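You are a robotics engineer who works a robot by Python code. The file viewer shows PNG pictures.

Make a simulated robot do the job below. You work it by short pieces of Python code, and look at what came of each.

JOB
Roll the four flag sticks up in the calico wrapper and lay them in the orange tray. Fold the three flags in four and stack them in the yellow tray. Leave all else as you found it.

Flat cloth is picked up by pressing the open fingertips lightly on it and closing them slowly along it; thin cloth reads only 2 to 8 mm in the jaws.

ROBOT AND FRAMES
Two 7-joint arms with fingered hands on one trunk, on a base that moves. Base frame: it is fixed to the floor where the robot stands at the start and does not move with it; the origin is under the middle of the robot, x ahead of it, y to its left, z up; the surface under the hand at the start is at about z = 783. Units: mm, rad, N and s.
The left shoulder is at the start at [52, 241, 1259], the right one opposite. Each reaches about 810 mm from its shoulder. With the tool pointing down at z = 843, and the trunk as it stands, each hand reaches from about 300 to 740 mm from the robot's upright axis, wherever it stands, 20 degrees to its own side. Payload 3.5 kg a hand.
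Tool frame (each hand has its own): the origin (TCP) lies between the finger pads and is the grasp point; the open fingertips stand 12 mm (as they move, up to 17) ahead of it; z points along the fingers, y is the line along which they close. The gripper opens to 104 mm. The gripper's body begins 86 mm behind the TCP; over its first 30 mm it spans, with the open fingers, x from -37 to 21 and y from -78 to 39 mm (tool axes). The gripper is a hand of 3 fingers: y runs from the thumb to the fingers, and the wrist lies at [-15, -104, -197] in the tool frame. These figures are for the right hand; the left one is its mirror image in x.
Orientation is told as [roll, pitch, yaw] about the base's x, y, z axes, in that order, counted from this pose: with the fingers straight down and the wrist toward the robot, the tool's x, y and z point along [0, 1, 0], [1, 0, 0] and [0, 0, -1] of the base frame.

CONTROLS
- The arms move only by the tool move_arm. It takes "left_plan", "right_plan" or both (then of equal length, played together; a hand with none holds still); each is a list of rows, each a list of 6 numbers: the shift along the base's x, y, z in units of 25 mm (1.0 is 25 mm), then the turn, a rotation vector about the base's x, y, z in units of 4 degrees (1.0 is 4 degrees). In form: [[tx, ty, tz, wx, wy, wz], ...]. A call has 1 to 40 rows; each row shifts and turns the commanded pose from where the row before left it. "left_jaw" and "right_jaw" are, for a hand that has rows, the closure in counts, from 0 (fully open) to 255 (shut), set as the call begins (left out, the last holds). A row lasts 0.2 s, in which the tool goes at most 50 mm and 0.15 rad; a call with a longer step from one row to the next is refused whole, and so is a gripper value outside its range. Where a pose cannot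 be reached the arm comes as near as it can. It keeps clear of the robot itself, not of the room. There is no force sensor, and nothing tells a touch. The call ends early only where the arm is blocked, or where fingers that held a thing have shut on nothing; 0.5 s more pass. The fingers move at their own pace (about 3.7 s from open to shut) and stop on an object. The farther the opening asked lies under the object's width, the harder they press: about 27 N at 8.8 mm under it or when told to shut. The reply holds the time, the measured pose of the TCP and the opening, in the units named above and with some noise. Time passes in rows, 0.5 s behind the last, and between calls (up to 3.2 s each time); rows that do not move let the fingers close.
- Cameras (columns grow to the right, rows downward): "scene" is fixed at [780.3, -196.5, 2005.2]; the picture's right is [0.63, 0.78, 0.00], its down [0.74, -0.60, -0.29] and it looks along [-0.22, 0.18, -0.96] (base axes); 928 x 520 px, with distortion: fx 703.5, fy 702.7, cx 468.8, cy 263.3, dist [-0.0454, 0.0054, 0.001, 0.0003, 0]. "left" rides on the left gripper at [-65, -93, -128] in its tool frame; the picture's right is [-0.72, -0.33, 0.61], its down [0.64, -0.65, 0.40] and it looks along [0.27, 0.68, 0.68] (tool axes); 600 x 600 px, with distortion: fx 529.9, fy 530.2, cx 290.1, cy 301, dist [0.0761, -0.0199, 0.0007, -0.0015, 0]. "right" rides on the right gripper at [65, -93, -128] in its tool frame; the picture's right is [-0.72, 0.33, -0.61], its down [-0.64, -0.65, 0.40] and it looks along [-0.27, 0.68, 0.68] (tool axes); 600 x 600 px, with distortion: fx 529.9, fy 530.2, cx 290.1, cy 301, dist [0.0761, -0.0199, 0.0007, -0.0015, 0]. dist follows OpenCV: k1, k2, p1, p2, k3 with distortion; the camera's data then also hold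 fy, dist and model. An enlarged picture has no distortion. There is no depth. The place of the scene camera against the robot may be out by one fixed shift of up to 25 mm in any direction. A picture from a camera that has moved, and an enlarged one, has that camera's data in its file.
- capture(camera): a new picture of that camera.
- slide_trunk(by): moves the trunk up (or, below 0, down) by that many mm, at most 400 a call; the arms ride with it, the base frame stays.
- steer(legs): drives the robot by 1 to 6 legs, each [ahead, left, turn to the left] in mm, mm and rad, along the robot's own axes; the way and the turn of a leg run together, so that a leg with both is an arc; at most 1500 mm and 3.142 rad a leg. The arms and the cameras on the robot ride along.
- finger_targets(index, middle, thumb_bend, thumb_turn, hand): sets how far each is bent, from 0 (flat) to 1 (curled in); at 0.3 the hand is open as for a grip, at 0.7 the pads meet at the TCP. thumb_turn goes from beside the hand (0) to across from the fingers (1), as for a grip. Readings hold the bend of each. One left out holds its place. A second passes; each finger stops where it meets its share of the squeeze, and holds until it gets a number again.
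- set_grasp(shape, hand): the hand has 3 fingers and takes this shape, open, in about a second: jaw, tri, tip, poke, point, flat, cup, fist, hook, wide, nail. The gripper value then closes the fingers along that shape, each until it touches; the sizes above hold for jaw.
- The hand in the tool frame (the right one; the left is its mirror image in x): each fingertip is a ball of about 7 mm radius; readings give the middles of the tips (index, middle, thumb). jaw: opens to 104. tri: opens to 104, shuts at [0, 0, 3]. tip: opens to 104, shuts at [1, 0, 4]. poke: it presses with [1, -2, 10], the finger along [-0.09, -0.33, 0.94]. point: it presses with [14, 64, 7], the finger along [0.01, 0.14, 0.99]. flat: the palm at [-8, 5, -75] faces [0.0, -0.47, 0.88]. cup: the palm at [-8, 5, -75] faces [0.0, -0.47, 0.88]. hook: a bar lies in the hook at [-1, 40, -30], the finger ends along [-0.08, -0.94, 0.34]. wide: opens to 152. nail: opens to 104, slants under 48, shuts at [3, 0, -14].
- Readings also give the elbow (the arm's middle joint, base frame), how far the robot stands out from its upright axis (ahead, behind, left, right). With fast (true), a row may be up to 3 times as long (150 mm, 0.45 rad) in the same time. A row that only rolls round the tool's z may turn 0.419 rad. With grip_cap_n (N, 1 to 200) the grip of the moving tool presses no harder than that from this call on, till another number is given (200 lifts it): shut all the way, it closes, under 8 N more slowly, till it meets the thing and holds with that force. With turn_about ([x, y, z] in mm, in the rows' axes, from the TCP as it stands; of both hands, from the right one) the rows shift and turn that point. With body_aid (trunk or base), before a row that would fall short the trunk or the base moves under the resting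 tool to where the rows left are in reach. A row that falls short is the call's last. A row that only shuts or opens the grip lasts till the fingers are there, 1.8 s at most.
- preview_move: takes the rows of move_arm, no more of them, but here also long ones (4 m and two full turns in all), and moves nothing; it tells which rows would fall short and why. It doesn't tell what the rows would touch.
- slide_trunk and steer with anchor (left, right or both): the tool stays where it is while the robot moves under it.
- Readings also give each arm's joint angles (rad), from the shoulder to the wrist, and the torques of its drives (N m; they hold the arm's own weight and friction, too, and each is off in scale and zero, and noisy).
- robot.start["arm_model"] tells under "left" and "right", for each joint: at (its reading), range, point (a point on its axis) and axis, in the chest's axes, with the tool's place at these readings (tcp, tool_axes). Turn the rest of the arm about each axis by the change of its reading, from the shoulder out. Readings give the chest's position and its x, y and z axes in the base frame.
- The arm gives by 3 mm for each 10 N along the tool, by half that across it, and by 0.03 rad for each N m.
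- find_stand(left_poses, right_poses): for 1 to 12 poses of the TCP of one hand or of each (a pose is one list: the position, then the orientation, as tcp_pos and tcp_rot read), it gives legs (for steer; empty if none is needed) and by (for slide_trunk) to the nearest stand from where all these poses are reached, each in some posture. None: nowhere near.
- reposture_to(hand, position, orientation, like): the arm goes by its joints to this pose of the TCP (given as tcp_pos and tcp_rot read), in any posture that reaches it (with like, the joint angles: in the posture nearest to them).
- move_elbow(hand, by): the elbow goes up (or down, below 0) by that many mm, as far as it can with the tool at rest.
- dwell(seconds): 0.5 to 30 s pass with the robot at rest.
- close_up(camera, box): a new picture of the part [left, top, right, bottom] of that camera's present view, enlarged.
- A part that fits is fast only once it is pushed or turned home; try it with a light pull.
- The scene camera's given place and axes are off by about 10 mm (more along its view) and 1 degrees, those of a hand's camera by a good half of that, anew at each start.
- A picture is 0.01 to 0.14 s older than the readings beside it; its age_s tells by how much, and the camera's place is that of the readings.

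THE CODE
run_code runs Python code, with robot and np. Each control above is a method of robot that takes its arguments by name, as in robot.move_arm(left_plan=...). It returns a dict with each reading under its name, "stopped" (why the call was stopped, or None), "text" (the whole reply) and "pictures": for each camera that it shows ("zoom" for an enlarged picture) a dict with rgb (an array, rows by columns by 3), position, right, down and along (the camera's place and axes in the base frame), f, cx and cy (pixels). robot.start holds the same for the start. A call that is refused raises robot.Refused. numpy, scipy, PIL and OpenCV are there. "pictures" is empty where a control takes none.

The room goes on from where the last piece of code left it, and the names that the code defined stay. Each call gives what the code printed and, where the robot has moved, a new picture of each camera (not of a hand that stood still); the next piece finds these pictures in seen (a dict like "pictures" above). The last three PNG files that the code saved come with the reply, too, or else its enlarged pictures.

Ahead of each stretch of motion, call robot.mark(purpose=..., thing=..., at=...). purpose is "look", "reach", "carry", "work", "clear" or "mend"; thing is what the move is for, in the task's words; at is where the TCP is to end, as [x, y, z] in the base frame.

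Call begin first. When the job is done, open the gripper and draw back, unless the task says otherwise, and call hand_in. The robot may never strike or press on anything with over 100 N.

Request:
begin()

```text
The code runs in /workdir/runs/start0.
clock: 0.0
left_tcp_pos: [381.0, 150.6, 999.3]
left_tcp_rot: [0.0, 0.0, 0.0]
left_gripper_width: 103.6
left_shape: jaw
left_bend: [0.3, 0.3, 0.3, 0.97]
left_fingertips: [[-5.4, 58.5, 3.3], [10.8, 59.3, 3.0], [0.4, -58.8, 2.4]]
left_joint angles: [0.239, -0.075, -0.307, 2.475, -0.23, -2.005, 0.14]
left_joint torques: [8.41, -0.98, -0.66, 4.52, -0.08, 0.48, 0.03]
left_elbow: [124.0, 209.0, 966.0]
right_tcp_pos: [427.5, -201.0, 951.7]
right_tcp_rot: [0.0, 0.002, -0.002]
right_gripper_width: 103.6
right_shape: jaw
right_bend: [0.3, 0.3, 0.3, 0.97]
right_fingertips: [[5.9, 58.1, 2.8], [-11.5, 59.3, 3.7], [0.6, -59.0, 1.9]]
right_joint angles: [0.363, 0.543, -0.456, 2.285, 0.278, -1.689, 0.679]
right_joint torques: [7.35, 2.25, 5.01, 4.81, -0.26, 0.43, 0.01]
right_elbow: [149.0, -385.0, 1011.0]
trunk travel left (down, up): [-355.0, 400.0]
robot x, y, heading: [3.1, -0.6, -0.004]
stands out: [500.0, 240.0, 300.0, 460.0]
chest position: [31.7, -0.0, 1260.4]
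chest axes: [[0.9961, 0.0, -0.0879], [0.0, 1.0, 0.0], [0.0879, 0.0, 0.9961]]
at 0 s; pictures: scene, right, left
```

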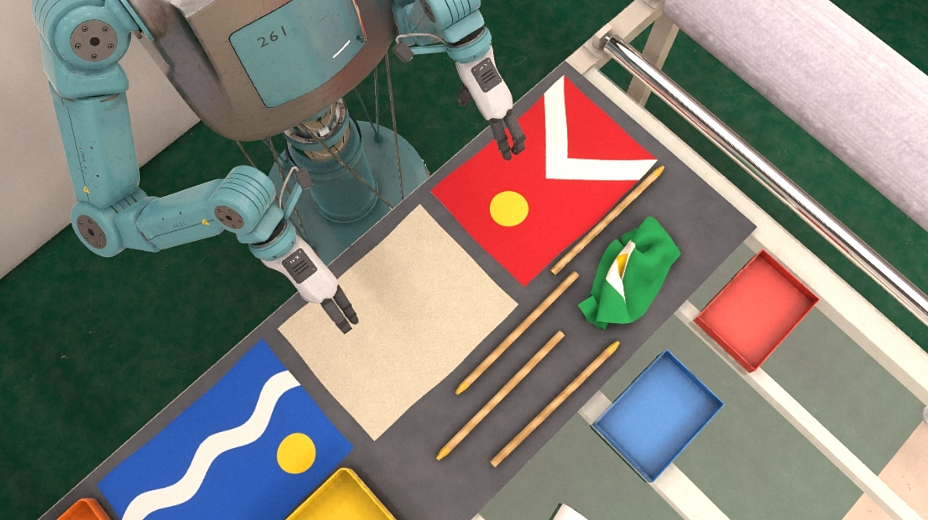

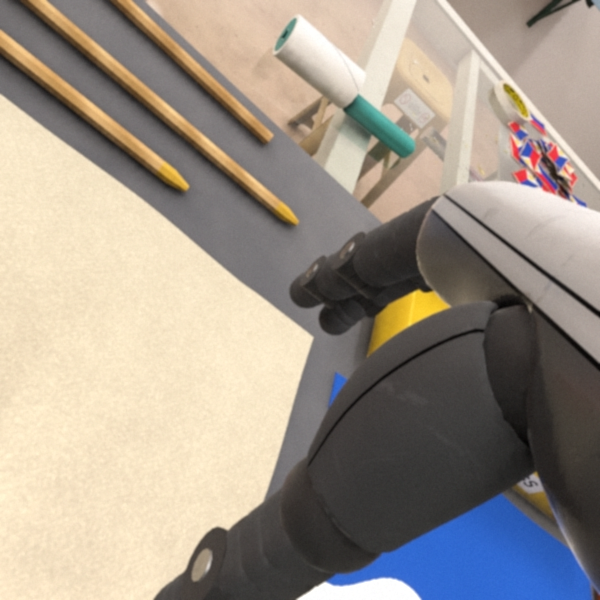

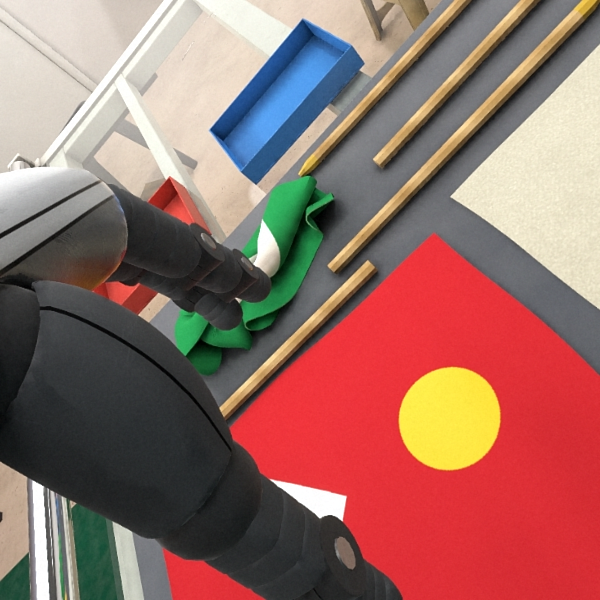

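```python
import numpy as np, cv2, json
from PIL import Image
st=robot.start
print(st.keys())
for k,p in st['pictures'].items():
    print(k,{kk:(vv if kk!='rgb' else vv.shape) for kk,vv in p.items()})
print(st['arm_model'])
print(st['text'])
```

```text
dict_keys(['stopped', 'text', 'clock', 'left_tcp_pos', 'left_tcp_rot', 'left_gripper_width', 'left_shape', 'left_bend', 'left_fingertips', 'left_joint angles', 'left_joint torques', 'left_elbow', 'right_tcp_pos', 'right_tcp_rot', 'right_gripper_width', 'right_shape', 'right_bend', 'right_fingertips', 'right_joint angles', 'right_joint torques', 'right_elbow', 'trunk travel left (down, up)', 'robot x, y, heading', 'stands out', 'chest position', 'chest axes', 'pictures', 'arm_model'])
scene {'position': array([ 780.3, -196.5, 2005.2]), 'right': array([0.6287, 0.7776, 0.    ]), 'down': array([ 0.7446, -0.602 , -0.2883]), 'along': array([-0.2242,  0.1813, -0.9575]), 'f': 703.5, 'cx': 468.8, 'cy': 263.3, 'fy': 702.7, 'dist': array([-0.0454,  0.0054,  0.001 ,  0.0003,  0.    ]), 'model': 'radial', 'age_s': 0.06, 'rgb': (520, 928, 3)}
right {'position': array([ 335.1, -136.2, 1080.6]), 'right': array([ 0.3264, -0.7194,  0.613 ]), 'down': array([-0.6537, -0.6402, -0.4034]), 'along': array([ 0.6827, -0.2691, -0.6793]), 'f': 529.9, 'cx': 290.1, 'cy': 301.0, 'fy': 530.2, 'dist': array([ 0.0761, -0.0199,  0.0007, -0.0015,  0.    ]), 'model': 'radial', 'age_s': 0.05, 'rgb': (600, 600, 3)}
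left {'position': array([ 288.5,   86.2, 1127.5]), 'right': array([-0.3262, -0.7193, -0.6134]), 'down': array([-0.6528,  0.6407, -0.4043]), 'along': array([ 0.6837,  0.2685, -0.6785]), 'f': 529.9, 'cx': 290.1, 'cy': 301.0, 'fy': 530.2, 'dist': array([ 0.0761, -0.0199,  0.0007, -0.0015,  0.    ]), 'model': 'radial', 'age_s': 0.032, 'rgb': (600, 600, 3)}
{'left': {'at': [0.23859, -0.07592, -0.30631, 2.47505, -0.23003, -2.00608, 0.1398], 'range': [[-1.15192, 2.96706], [-0.40143, 2.56563], [-2.56563, 2.56563], [0.03491, 2.51327], [-2.86234, 2.86234], [-2.00713, 2.00713], [-3.00197, 3.00197]], 'point': [[20.0, 173.5, 0.0], [20.0, 240.5, 0.0], [41.3, 233.7, -87.7], [117.5, 209.0, -285.1], [176.8, 189.6, -215.2], [249.5, 165.7, -42.1], [286.3, 165.7, -83.0]], 'axis': [[0.0, -1.0, 0.0], [0.9717, 0.0, 0.2363], [-0.2357, 0.0758, 0.9689], [-0.3101, -0.9507, -0.001], [-0.3843, 0.1263, -0.9145], [-0.1037, -0.9902, -0.0932], [-0.6698, 0.0002, 0.7425]], 'slides': [False, False, False, False, False, False, False], 'tcp': [370.9, 150.6, -229.4], 'tool_axes': [[0.0002, 1.0, -0.0002], [0.9961, -0.0002, 0.0881], [0.0881, -0.0002, -0.9961]]}, 'right': {'at': [0.36373, 0.5421, -0.45623, 2.28481, 0.27786, -1.69, 0.67893], 'range': [[-1.15192, 2.96706], [-0.40143, 2.56563], [-2.56563, 2.56563], [0.03491, 2.51327], [-2.86234, 2.86234], [-2.00713, 2.00713], [-3.00197, 3.00197]], 'point': [[20.0, -173.5, 0.0], [20.0, -240.5, 0.0], [47.6, -287.2, -72.4], [138.4, -385.3, -238.4], [206.4, -333.9, -199.8], [300.2, -215.9, -85.3], [337.0, -216.0, -126.2]], 'axis': [[0.0, -1.0, 0.0], [-0.9346, 0.0, -0.3558], [0.3048, -0.5159, -0.8006], [0.247, -0.769, 0.5896], [0.4956, 0.6231, 0.6051], [0.4659, -0.7787, 0.4203], [0.669, -0.001, -0.7433]], 'slides': [False, False, False, False, False, False, False], 'tcp':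 [421.5, -201.0, -272.7], 'tool_axes': [[0.0011, 1.0, -0.0003], [0.9962, -0.001, 0.0869], [0.0869, -0.0004, -0.9962]]}}
clock: 0.0
left_tcp_pos: [381.0, 150.6, 999.3]
left_tcp_rot: [0.0, 0.0, 0.0]
left_gripper_width: 103.6
left_shape: jaw
left_bend: [0.3, 0.3, 0.3, 0.97]
left_fingertips: [[-5.4, 58.5, 3.3], [10.8, 59.3, 3.0], [0.4, -58.8, 2.4]]
left_joint angles: [0.239, -0.075, -0.307, 2.475, -0.23, -2.005, 0.14]
left_joint torques: [8.41, -0.98, -0.66, 4.52, -0.08, 0.48, 0.03]
left_elbow: [124.0, 209.0, 966.0]
right_tcp_pos: [427.5, -201.0, 951.7]
right_tcp_rot: [0.0, 0.002, -0.002]
right_gripper_width: 103.6
right_shape: jaw
right_bend: [0.3, 0.3, 0.3, 0.97]
right_fingertips: [[5.9, 58.1, 2.8], [-11.5, 59.3, 3.7], [0.6, -59.0, 1.9]]
right_joint angles: [0.363, 0.543, -0.456, 2.285, 0.278, -1.689, 0.679]
right_joint torques: [7.35, 2.25, 5.01, 4.81, -0.26, 0.43, 0.01]
right_elbow: [149.0, -385.0, 1011.0]
trunk travel left (down, up): [-355.0, 400.0]
robot x, y, heading: [3.1, -0.6, -0.004]
stands out: [500.0, 240.0, 300.0, 460.0]
chest position: [31.7, -0.0, 1260.4]
chest axes: [[0.9961, 0.0, -0.0879], [0.0, 1.0, 0.0], [0.0879, 0.0, 0.9961]]
at 0 s; pictures: none, as the robot has not moved
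```

```python
ZT=783.
def Kof(p):
    return np.array([[p['f'],0,p['cx']],[0,p.get('fy',p['f']),p['cy']],[0,0,1.]])
def distof(p):
    d=p.get('dist',None)
    return np.zeros(5) if d is None else np.array(d,float)
def Rof(p):
    return np.array([p['right'],p['down'],p['along']],float)
def ray(p,uv):
    uv=np.array(uv,float).reshape(-1,1,2)
    n=cv2.undistortPoints(uv,Kof(p),distof(p)).reshape(-1,2)
    d=np.c_[n,np.ones(len(n))]@Rof(p)
    return d/np.linalg.norm(d,axis=1,keepdims=True)
def bp(p,uv,z=ZT):
    d=ray(p,uv); o=np.array(p['position'],float)
    t=(z-o[2])/d[:,2]
    return o+d*t[:,None]
def proj(p,X):
    X=np.array(X,float).reshape(-1,3)
    c=(X-np.array(p['position']))@Rof(p).T
    n=c[:,:2]/c[:,2:3]
    k1,k2,p1,p2,k3=distof(p)
    r2=(n**2).sum(1); x,y=n[:,0],n[:,1]
    rad=1+k1*r2+k2*r2**2+k3*r2**3
    xd=x*rad+2*p1*x*y+p2*(r2+2*x*x); yd=y*rad+p1*(r2+2*y*y)+2*p2*x*y
    K=Kof(p)
    uv=np.c_[K[0,0]*xd+K[0,2],K[1,1]*yd+K[1,2]]
    uv[(c[:,2]<=1)|(r2>1.6)]=-1e4
    return uv
def ortho(p,x0,x1,y0,y1,s=1.0,z=ZT,grid=50,name=None):
    # picture: up = +x, left = +y
    xs=np.arange(x1,x0,-1/s); ys=np.arange(y1,y0,-1/s)
    X,Y=np.meshgrid(xs,ys,indexing='ij')
    uv=proj(p,np.c_[X.ravel(),Y.ravel(),np.full(X.size,z)]).reshape(X.shape+(2,)).astype(np.float32)
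    im=cv2.remap(np.ascontiguousarray(p['rgb']),uv[...,0],uv[...,1],cv2.INTER_CUBIC)
    if grid:
        ov=im.copy()
        for gx in np.arange(np.ceil(x0/grid)*grid,x1,grid):
            r=int(round((x1-gx)*s)); cv2.line(ov,(0,r),(im.shape[1],r),(0,255,255),1)
        for gy in np.arange(np.ceil(y0/grid)*grid,y1,grid):
            c=int(round((y1-gy)*s)); cv2.line(ov,(c,0),(c,im.shape[0]),(0,255,255),1)
        im=cv2.addWeighted(im,0.75,ov,0.25,0)
        st_=grid if grid*s>=45 else grid*2
        for gx in np.arange(np.ceil(x0/st_)*st_,x1,st_):
            r=int(round((x1-gx)*s)); cv2.putText(im,str(int(gx)),(2,r-2),cv2.FONT_HERSHEY_SIMPLEX,0.4,(0,255,255),1)
        for gy in np.arange(np.ceil(y0/st_)*st_,y1,st_):
            c=int(round((y1-gy)*s)); cv2.putText(im,str(int(gy)),(c+2,12),cv2.FONT_HERSHEY_SIMPLEX,0.4,(0,255,255),1)
    if name: Image.fromarray(im).save(name)
    return im
P0=st['pictures']
ortho(P0['scene'],200,1200,-1000,700,0.9,name='o_scene.png',grid=100)
ortho(P0['right'],200,1200,-1000,700,0.9,name='o_r.png',grid=100)
ortho(P0['left'],200,1200,-1000,700,0.9,name='o_l.png',grid=100)
```

```text
at 0 s; pictures: o_scene.png, o_r.png, o_l.png
```

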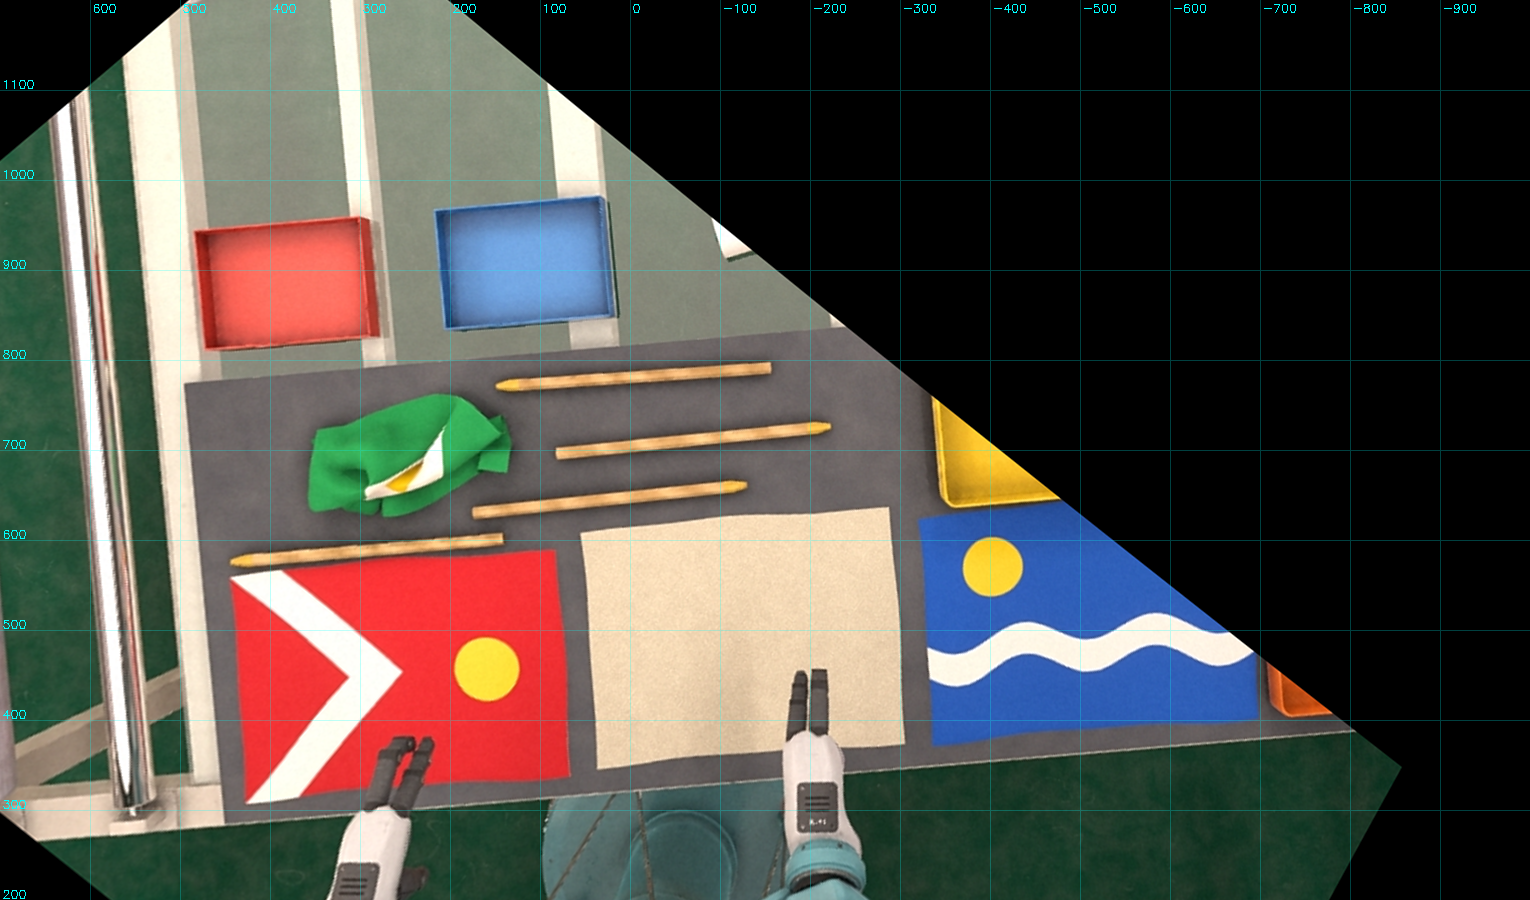

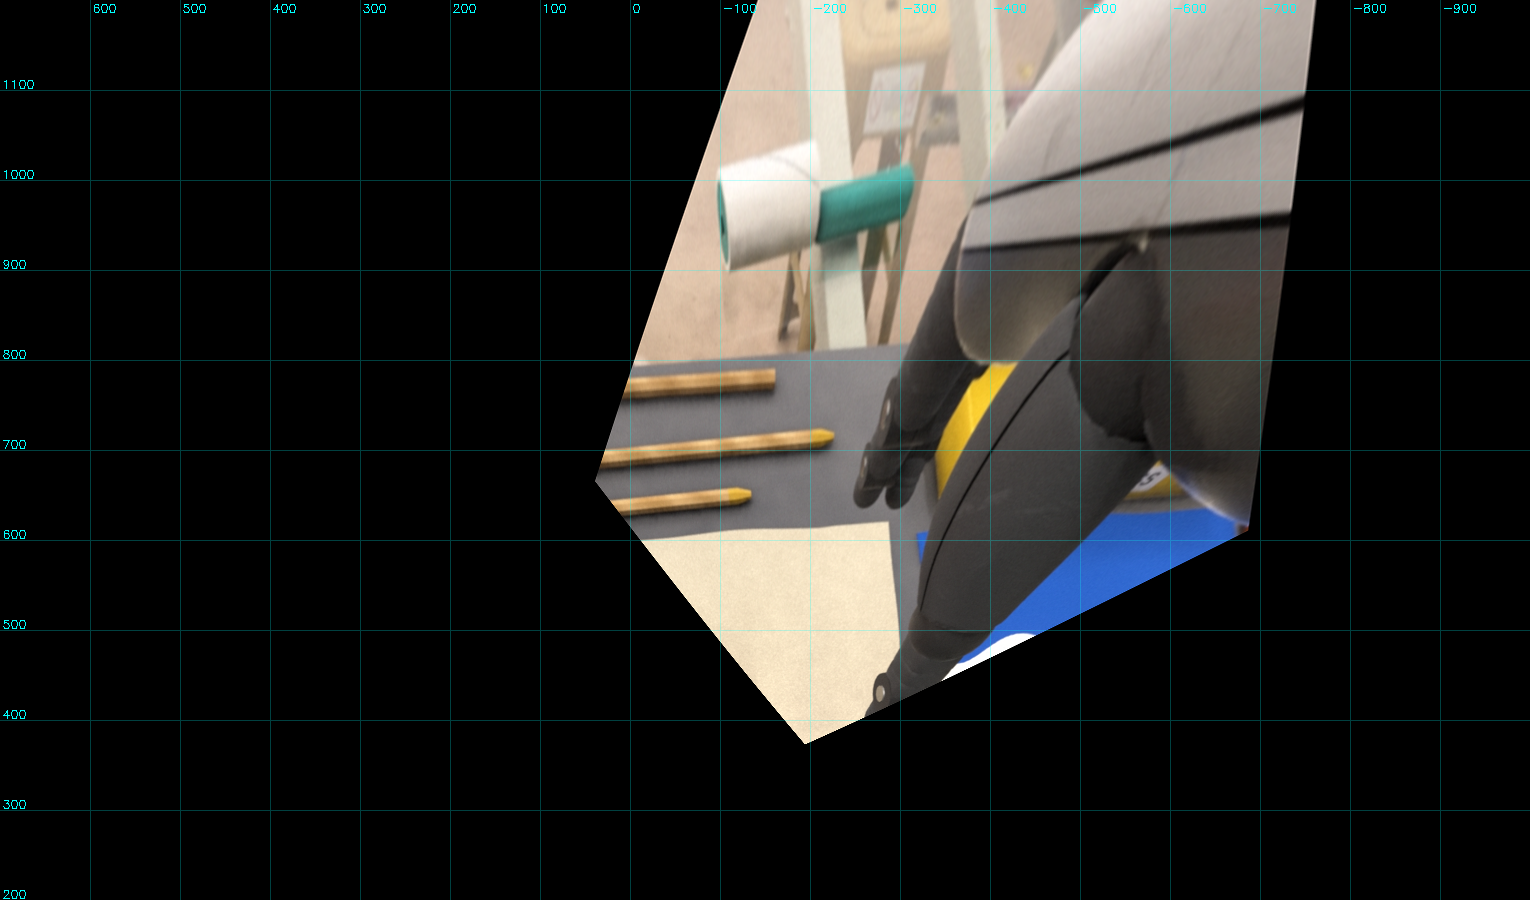

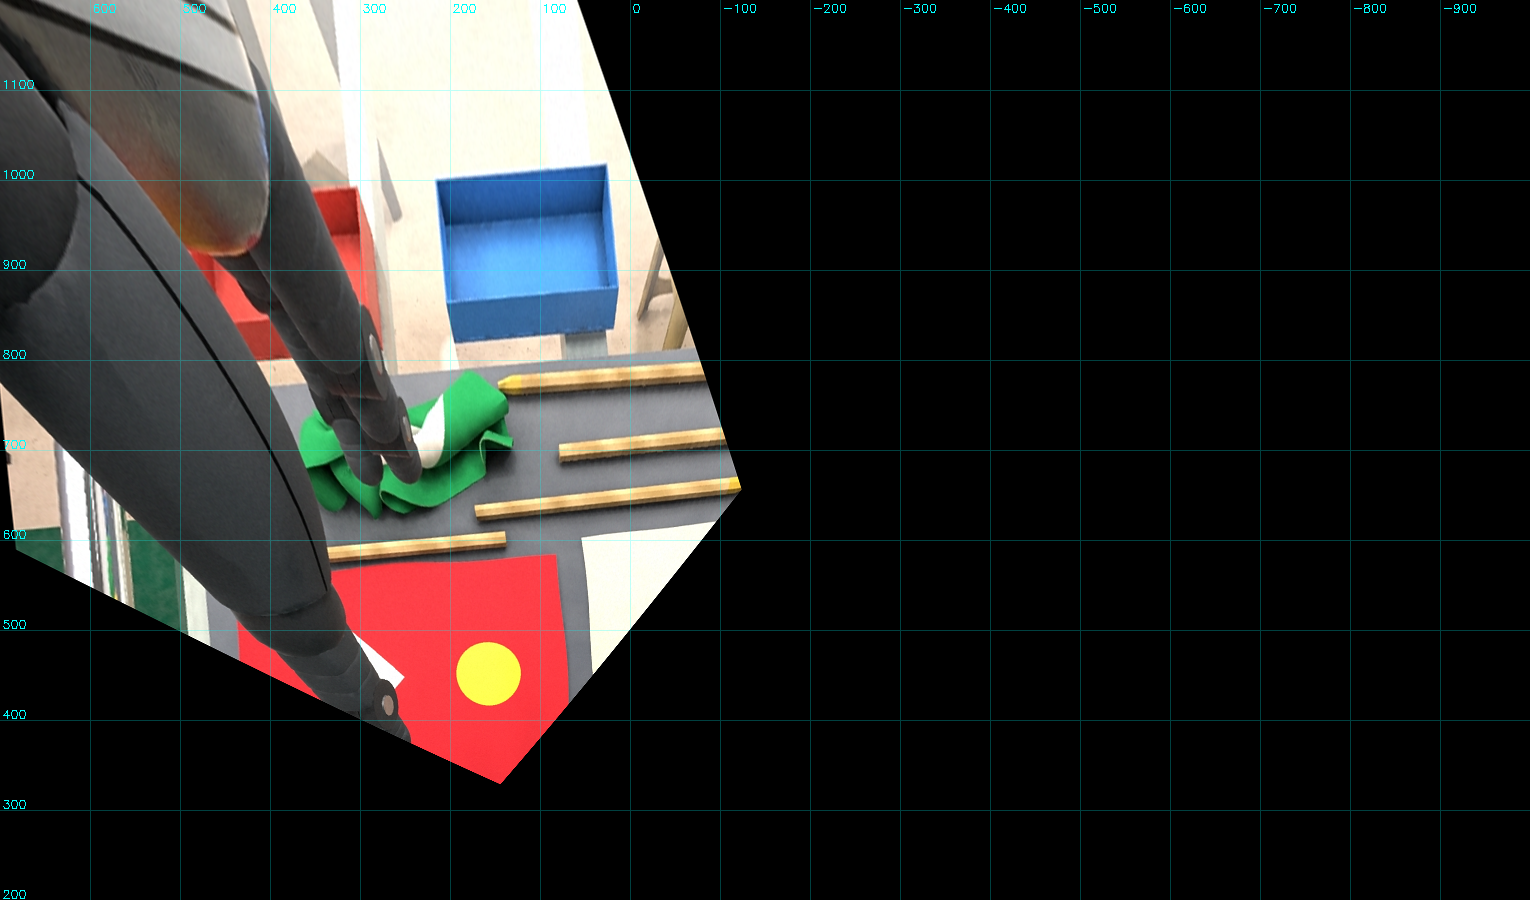

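```python
def zoom(cam,box,name=None):
    r=robot.close_up(camera=cam,box=list(map(int,box)))
    p=r['pictures']['zoom']
    if name: Image.fromarray(p['rgb']).save(name)
    return p
z1=zoom('scene',[540,170,720,350],'z1.png')
z2=zoom('scene',[400,250,650,490],'z2.png')
z3=zoom('scene',[20,320,420,520],'z3.png')
print({k:v for k,v in z1.items() if k!='rgb'}, z1['rgb'].shape)
```

```text
{'position': array([ 780.3, -196.5, 2005.2]), 'right': array([0.6287, 0.7776, 0.    ]), 'down': array([ 0.7446, -0.602 , -0.2883]), 'along': array([-0.2242,  0.1813, -0.9575]), 'f': 2010.5, 'cx': 0.9, 'cy': 268.9, 'age_s': 0.06} (518, 928, 3)
at 0 s; pictures: z1.png, z2.png, z3.png
```

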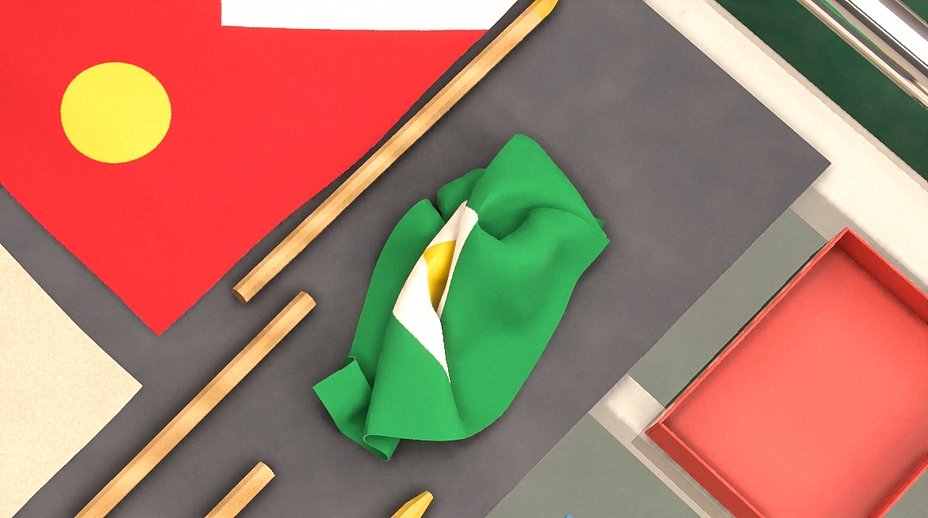

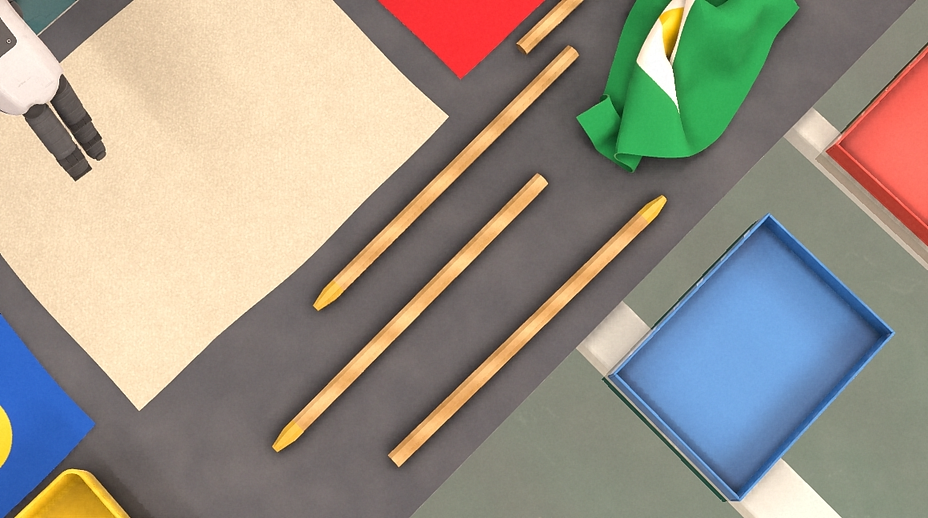

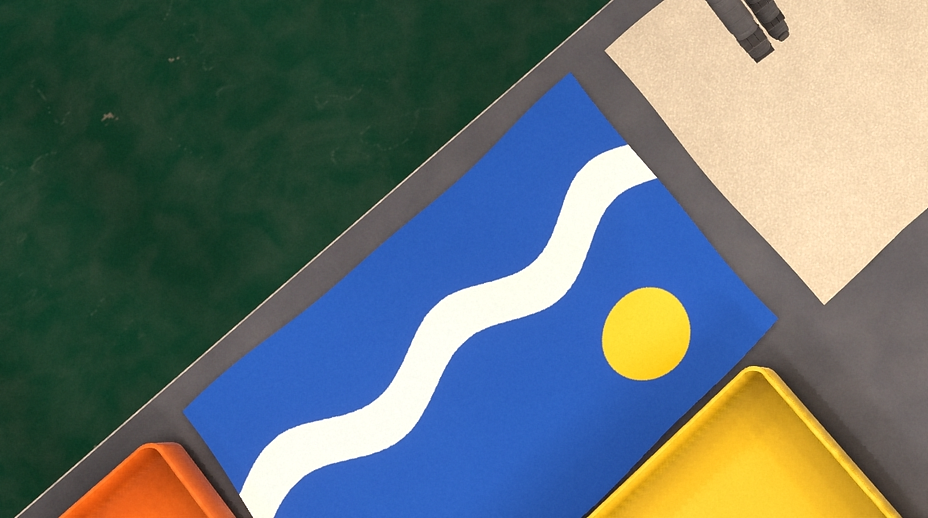

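```python
zl=zoom('left',[290,120,470,300],'z1.png')
zr=zoom('right',[150,110,370,330+60],'z2.png')
zl2=zoom('left',[160,150,380,380],'z3.png')
```

```text
at 0 s; pictures: z1.png, z2.png, z3.png
```

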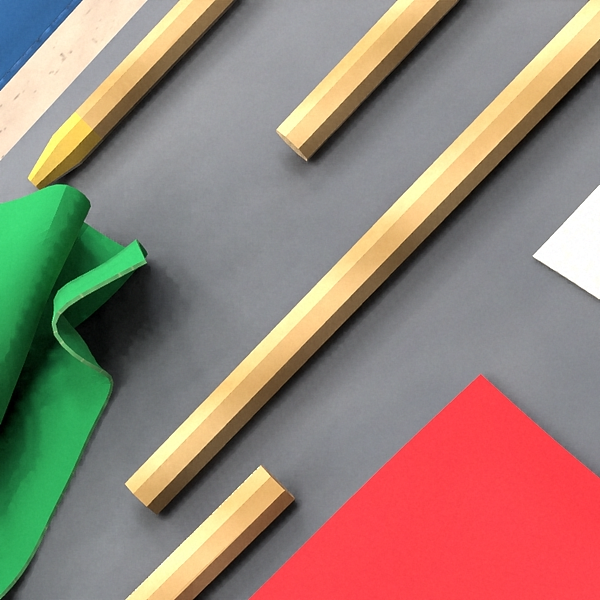

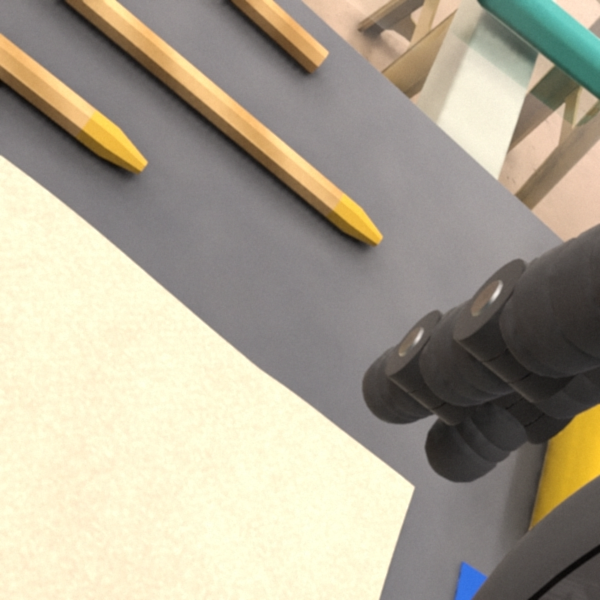

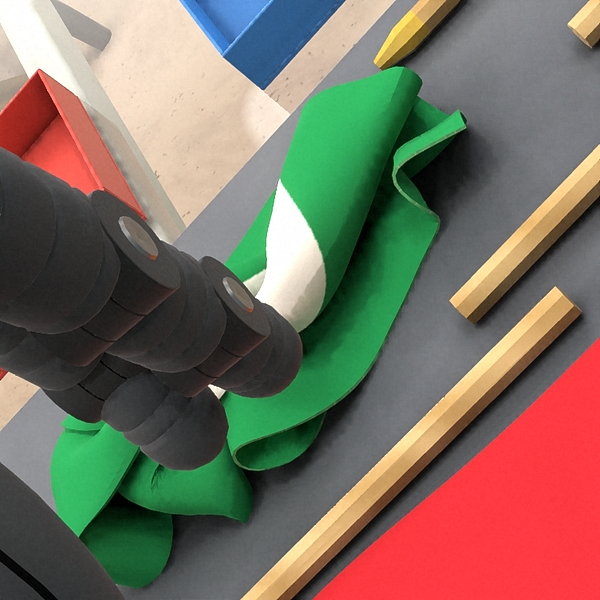

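```python
from scipy.spatial.transform import Rotation as Ro
from scipy.optimize import least_squares
def zoom_at(cam,X,half=45,p=None):
    if p is None: p=robot.capture(camera=cam)['pictures'][cam]
    u,v=proj(p,X)[0]
    H,W=p['rgb'].shape[:2]
    hw=half*W/H
    u=np.clip(u,hw,W-hw); v=np.clip(v,half,H-half)
    return zoom(cam,[u-hw,v-half,u+hw,v+half])
def mosaic(ims,cols,name):
    h=max(i.shape[0] for i in ims); w=max(i.shape[1] for i in ims)
    rows=(len(ims)+cols-1)//cols
    M=np.zeros((rows*h,cols*w,3),np.uint8)
    for k,i in enumerate(ims):
        M[(k//cols)*h:(k//cols)*h+i.shape[0],(k%cols)*w:(k%cols)*w+i.shape[1]]=i
    Image.fromarray(M).save(name)
feat0={'cal_fl':[608,55,784],'cal_fr':[630,-287,784],'red_fr':[587,84,784],'blue_fl':[615,-321,784],'Abutt':[601,142,789],'Bbutt':[630,174,789],'Btip':[655,-130,789],'Cbutt':[697,81,789],'Ctip':[722,-223,789],'Dbutt':[785,-157,789],'Dtip':[771,148,789],'Atip':[576,444,789]}
ZS={}
ims=[]
for k in ['Abutt','Bbutt','Cbutt','Dtip']:
    z=zoom_at('left',feat0[k],50,P0['left']); ZS[('left',k)]=z; ims.append(z['rgb'])
mosaic(ims,2,'z1.png')
ims=[]
for k in ['Btip','Ctip','Dbutt','cal_fr']:
    z=zoom_at('right',feat0[k],50,P0['right']); ZS[('right',k)]=z; ims.append(z['rgb'])
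mosaic(ims,2,'z2.png')
ims=[]
for k in ['Abutt','Bbutt','Cbutt','Dtip','Btip','Ctip','Dbutt','Atip']:
    z=zoom_at('scene',feat0[k],43,P0['scene']); ZS[('scene',k)]=z
    f=feat0[k]
    ims.append(ortho(z,f[0]-25,f[0]+25,f[1]-25,f[1]+25,7,z=789,grid=10))
mosaic(ims,4,'z3.png')
```

```text
at 0 s; pictures: z1.png, z2.png, z3.png
```

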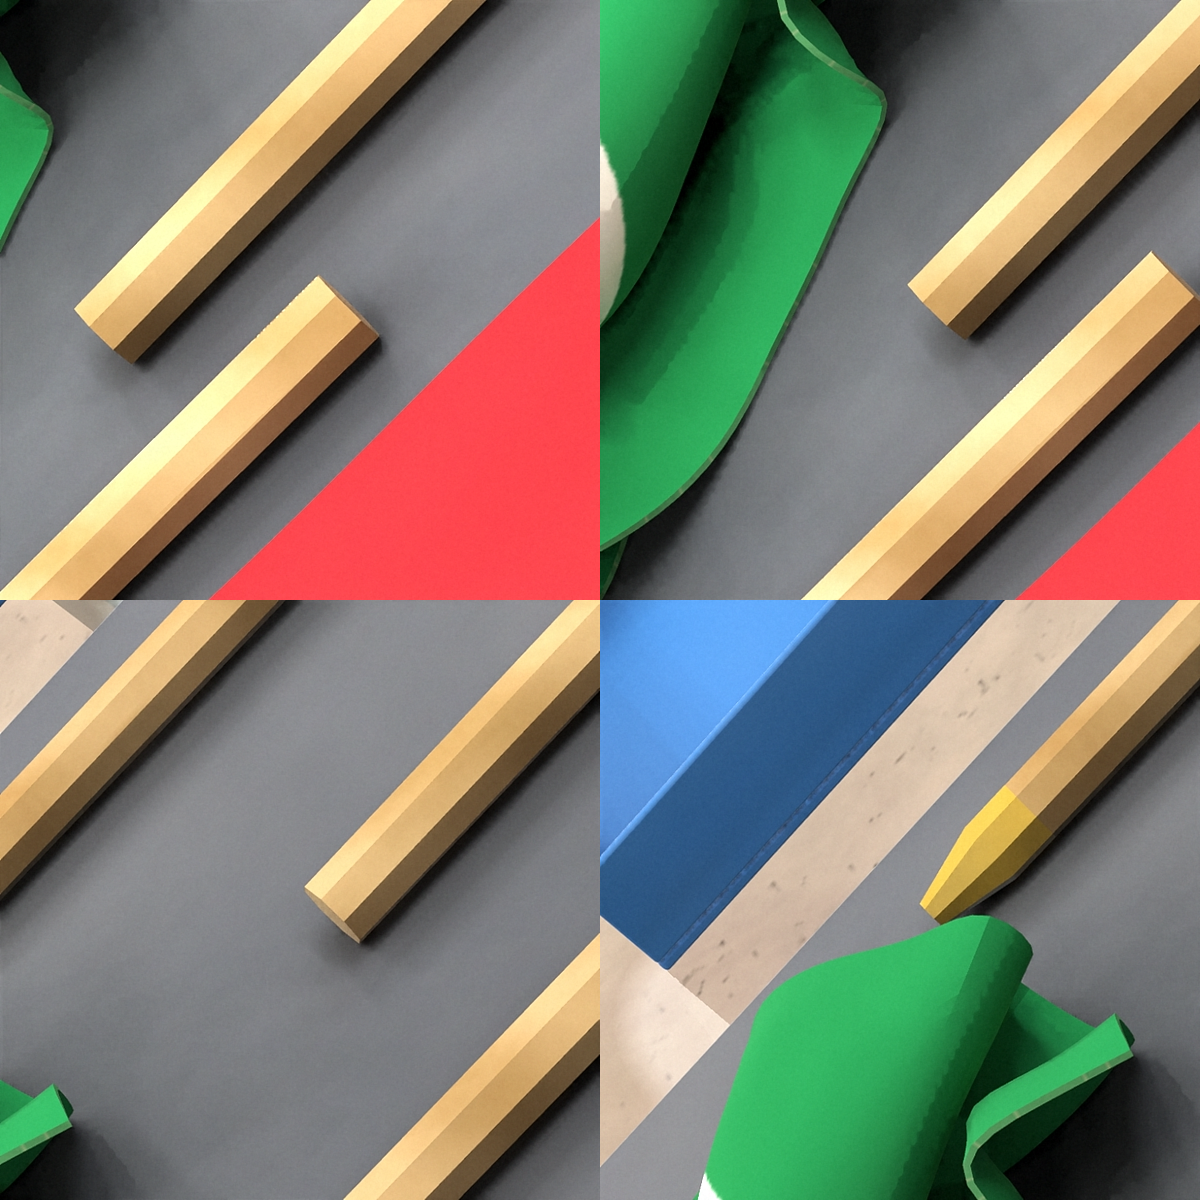

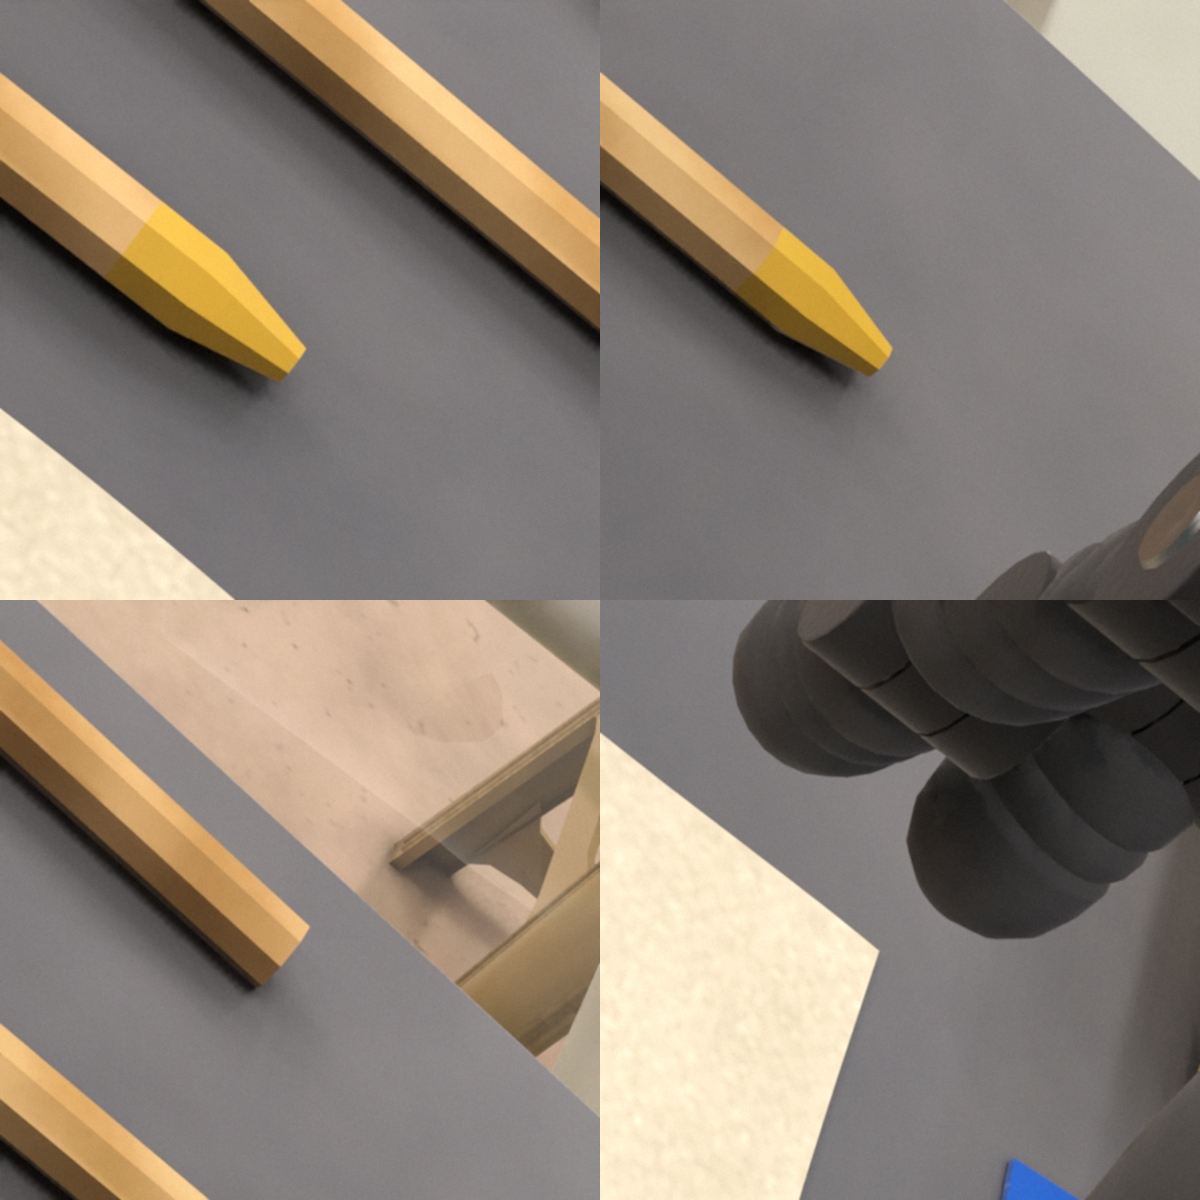

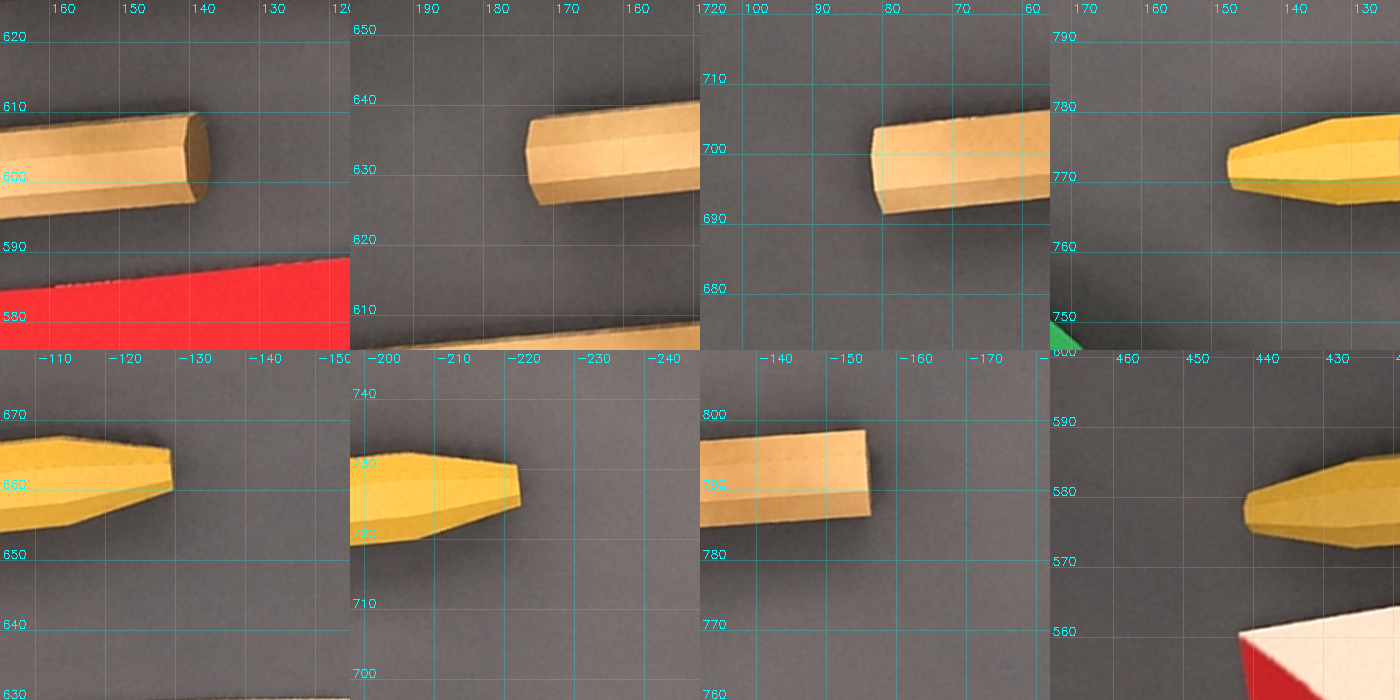

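```python
def cmask(rgb,kind):
    im=cv2.GaussianBlur(rgb,(0,0),0.8).astype(float); r,g,b=im[...,0],im[...,1],im[...,2]
    if kind=='red': m=(r>1.7*g)&(r>1.5*b)&(r>110)
    elif kind=='blue': m=(b>1.6*r)&(b>1.25*g)&(b>90)
    elif kind=='green': m=(g>1.35*r)&(g>1.15*b)&(g>60)
    elif kind=='cal': m=(r>175)&(g>160)&(b>135)
    elif kind=='yellow': m=(r>170)&(g>140)&(b<0.55*g)
    return m.astype(np.uint8)
def corner(z,kind,X,d,rad=25,zz=784.5):
    m=cmask(z['rgb'],kind); m=cv2.morphologyEx(m,cv2.MORPH_OPEN,np.ones((2,2),np.uint8))
    cs,_=cv2.findContours(m,cv2.RETR_EXTERNAL,cv2.CHAIN_APPROX_NONE)
    c=np.vstack([c.reshape(-1,2) for c in cs if cv2.contourArea(c)>300]).astype(float)
    P=bp(z,c,zz); ok=np.linalg.norm(P[:,:2]-np.array(X[:2]),axis=1)<rad
    s=P[:,:2]@np.array(d,float); s[~ok]=-1e9
    i=np.argmax(s); return c[i],P[i]
def strip(p): return {k:v for k,v in p.items() if k!='rgb'}
OBS=[]  # cam, pic, name, uv
def addobs(cam,z,name,uv): OBS.append((cam,strip(z),name,np.array(uv,float)))
addobs('left',ZS[('left','Abutt')],'Abutt',(349.5,306.5)); addobs('left',ZS[('left','Abutt')],'Bbutt',(105,337.5))
addobs('left',ZS[('left','Cbutt')],'Cbutt',(332,314.5)); addobs('left',ZS[('left','Dtip')],'Dtip',(333,315))
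addobs('right',ZS[('right','Btip')],'Btip',(294.5,365)); addobs('right',ZS[('right','Ctip')],'Ctip',(283,363)); addobs('right',ZS[('right','Dbutt')],'Dbutt',(284.5,358))
addobs('right',ZS[('right','cal_fr')],'cal_fr',(279,351)); addobs('right',ZS[('right','cal_fr')],'blue_fl',(412,559))
sc={'Abutt':(603.6,138.9),'Bbutt':(631.9,172.3),'Cbutt':(697.7,80.4),'Dtip':(771.9,147.1),'Btip':(662.9,-129.4),'Ctip':(727.7,-222),'Dbutt':(792.4,-156),'Atip':(577.7,440.9)}
for k,v in sc.items(): addobs('scene',ZS[('scene',k)],k,proj(ZS[('scene',k)],[v[0],v[1],789])[0])
CORN={'cal_fl':('cal',[608,55,784],(1,1)),'cal_fr':('cal',[633,-287,784],(1,-1)),'cal_nl':('cal',[345,37,784],(-1,1)),'cal_nr':('cal',[373,-304,784],(-1,-1)),
'red_fr':('red',[588,84,784],(1,-1)),'red_nr':('red',[337,67,784],(-1,-1)),'blue_fl':('blue',[620,-321,784],(1,1)),'blue_nl':('blue',[372,-336,784],(-1,1)),'blue_nr':('blue',[400,-697,784],(-1,-1))}
def obs_corner(cam,name,p,rad=20,add=True):
    kind,X,d=CORN[name]
    z=zoom_at(cam,X,50 if cam!='scene' else 43,p)
    uv,P=corner(z,kind,X,d,rad)
    if add: addobs(cam,z,name,uv)
    print(cam,name,P.round(1))
for n in CORN: obs_corner('scene',n,P0['scene'])
for n in ['cal_fl','red_fr']: obs_corner('left',n,P0['left'])
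def circle_obs(cam,name,X,p,half=70):
    z=zoom_at(cam,X,half,p); m=cmask(z['rgb'],'yellow')
    cs,_=cv2.findContours(m,cv2.RETR_EXTERNAL,cv2.CHAIN_APPROX_NONE)
    uv=proj(z,X)[0]
    c=max(cs,key=lambda c:cv2.pointPolygonTest(c,(float(uv[0]),float(uv[1])),True)).reshape(-1,2).astype(float)
    P=bp(z,c,784.5); (cx,cy),ax,an=cv2.fitEllipse(P[:,:2].astype(np.float32))
    print(cam,name,round(cx,1),round(cy,1),np.round(ax,1)); addobs(cam,z,name,proj(z,[cx,cy,784.5])[0])
circle_obs('scene','red_sun',[456,159,784],P0['scene'],43); circle_obs('left','red_sun',[452,157,784],P0['left'],70); circle_obs('scene','blue_sun',[570,-403,784],P0['scene'],43)
CAL={'scene':np.zeros(6),'left':np.zeros(6),'right':np.zeros(6)}
def fix(p,cam,c=None):
    c=CAL[cam] if c is None else c
    q=dict(p); R=Rof(p); Rn=Ro.from_rotvec(c[3:]).as_matrix()@R
    q['position']=np.array(p['position'])+c[:3]@R; q['right'],q['down'],q['along']=Rn
    return q
EXTRA=[] # cam,pic,X,uv,sigma_mm
FEAT={}
def bundle(zprior=(783,2.0)):
    global ZT
    names=sorted({o[2] for o in OBS})
    hs=np.array([6. if ('butt' in n or 'tip' in n) else 1.5 for n in names])
    init=[]
    for n,h in zip(names,hs):
        o=[o for o in OBS if o[2]==n][0]; init.append(bp(o[1],o[3],783+h)[0,:2])
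    x0=np.r_[np.zeros(18),783,np.ravel(init)]
    cams=['scene','left','right']
    def res(x,det=False):
        C={c:x[6*i:6*i+6] for i,c in enumerate(cams)}; zt=x[18]; F=np.c_[x[19:].reshape(-1,2),zt+hs]
        r=[]
        for cam,p,n,uv in OBS:
            q=fix(p,cam,C[cam]); X=F[names.index(n)]
            dist=np.linalg.norm(X-q['position'])
            e=(proj(q,X)[0]-uv)/q['f']*dist
            r+=list(e/0.8)
            if det: print(cam,n,e.round(1))
        for cam,p,X,uv,sg in EXTRA:
            q=fix(p,cam,C[cam]); dist=np.linalg.norm(np.array(X)-q['position'])
            e=(proj(q,X)[0]-uv)/q['f']*dist; r+=list(e/sg)
            if det: print('extra',cam,e.round(1))
        r+=list(C['scene'][:3]/15)+list(C['scene'][3:]/0.015)
        for c in cams[1:]: r+=list(C[c][:3]/4)+list(C[c][3:]/0.008)
        r.append((zt-zprior[0])/zprior[1])
        return np.array(r)
    s=least_squares(res,x0,loss='soft_l1',f_scale=2,x_scale=np.r_[np.tile([1,1,1,.002,.002,.002],3),np.ones(len(x0)-18)])
    for i,c in enumerate(cams): CAL[c]=s.x[6*i:6*i+6]
    ZT=s.x[18]
    for n,xy,h in zip(names,s.x[19:].reshape(-1,2),hs): FEAT[n]=np.r_[xy,ZT+h]
    return s,res
s,res=bundle(); res(s.x,True)
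print(ZT,{k:v.round(4) for k,v in CAL.items()})
for k,v in FEAT.items(): print(k,v.round(1))
```

```text
scene cal_fl [609.5  54.9 784.5]
scene cal_fr [ 637.8 -286.7  784.5]
scene cal_nl [348.2  36.7 784.5]
scene cal_nr [ 375.9 -304.1  784.5]
scene red_fr [590.6  83.4 784.5]
scene red_nr [339.6  67.4 784.5]
scene blue_fl [ 624.9 -319.5  784.5]
scene blue_nl [ 373.5 -334.8  784.5]
scene blue_nr [ 403.5 -696.9  784.5]
left cal_fl [600.7  54.5 784.5]
left red_fr [582.6  82.8 784.5]
scene red_sun 458.4 159.4 [69.4 71.5]
left red_sun 450.9 157.4 [69.6 71.1]
scene blue_sun 571.8 -401.8 [64.4 66.1]
left Abutt [0. 0.]
left Bbutt [-0.1  0. ]
left Cbutt [0.1 0.4]
left Dtip [-0.2 -0.2]
right Btip [-0.2 -0.3]
right Ctip [-0.4  0.1]
right Dbutt [0.1 0.1]
right cal_fr [ 0.1 -0.1]
right blue_fl [0.4 0.1]
scene Abutt [0. 0.]
scene Bbutt [-0.1  0.1]
scene Cbutt [0.  0.3]
scene Dtip [-0.1 -0.1]
scene Btip [-0.3  0.2]
scene Ctip [-0.   0.2]
scene Dbutt [ 0.1 -0.1]
scene Atip [ 0. -0.]
scene cal_fl [ 0.1 -0.2]
scene cal_fr [-0.  -0.1]
scene cal_nl [-0. -0.]
scene cal_nr [-0.  0.]
scene red_fr [ 0.3 -0. ]
scene red_nr [-0. -0.]
scene blue_fl [ 0.2 -0.2]
scene blue_nl [-0.  0.]
scene blue_nr [0. 0.]
left cal_fl [ 0.1 -0.2]
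left red_fr [ 0.3 -0. ]
scene red_sun [-0.2 -0. ]
left red_sun [-0.2 -0.1]
scene blue_sun [0. 0.]
782.108132128943 {'scene': array([-3.17190e+00,  9.86900e-01,  1.22825e+01, -3.80000e-03,
        3.10000e-03, -4.10000e-03]), 'left': array([ 1.1493, -0.6788, -1.0151, -0.002 , -0.0016, -0.0027]), 'right': array([ 1.6405e+00, -3.5181e+00, -2.6914e+00, -4.0000e-03, -1.8000e-03,
        3.5000e-03])}
Abutt [595.5 134.7 788.1]
Atip [570.7 434.2 788.1]
Bbutt [623.6 167.6 788.1]
Btip [ 653.4 -131.8  788.1]
Cbutt [688.8  76.2 788.1]
Ctip [ 717.6 -223.6  788.1]
Dbutt [ 781.7 -158.1  788.1]
Dtip [762.2 142.1 788.1]
blue_fl [ 615.1 -319.6  783.6]
blue_nl [ 365.3 -334.4  783.6]
blue_nr [ 394.  -694.1  783.6]
blue_sun [ 562.1 -401.3  783.6]
cal_fl [601.   51.6 783.6]
cal_fr [ 628.  -287.4  783.6]
cal_nl [341.4  34.4 783.6]
cal_nr [ 367.8 -304.   783.6]
red_fr [582.5  80.  783.6]
red_nr [332.9  65.  783.6]
red_sun [451.1 155.6 783.6]
at 0 s; pictures: 035_zoom.png, 036_zoom.png, 037_zoom.png
```

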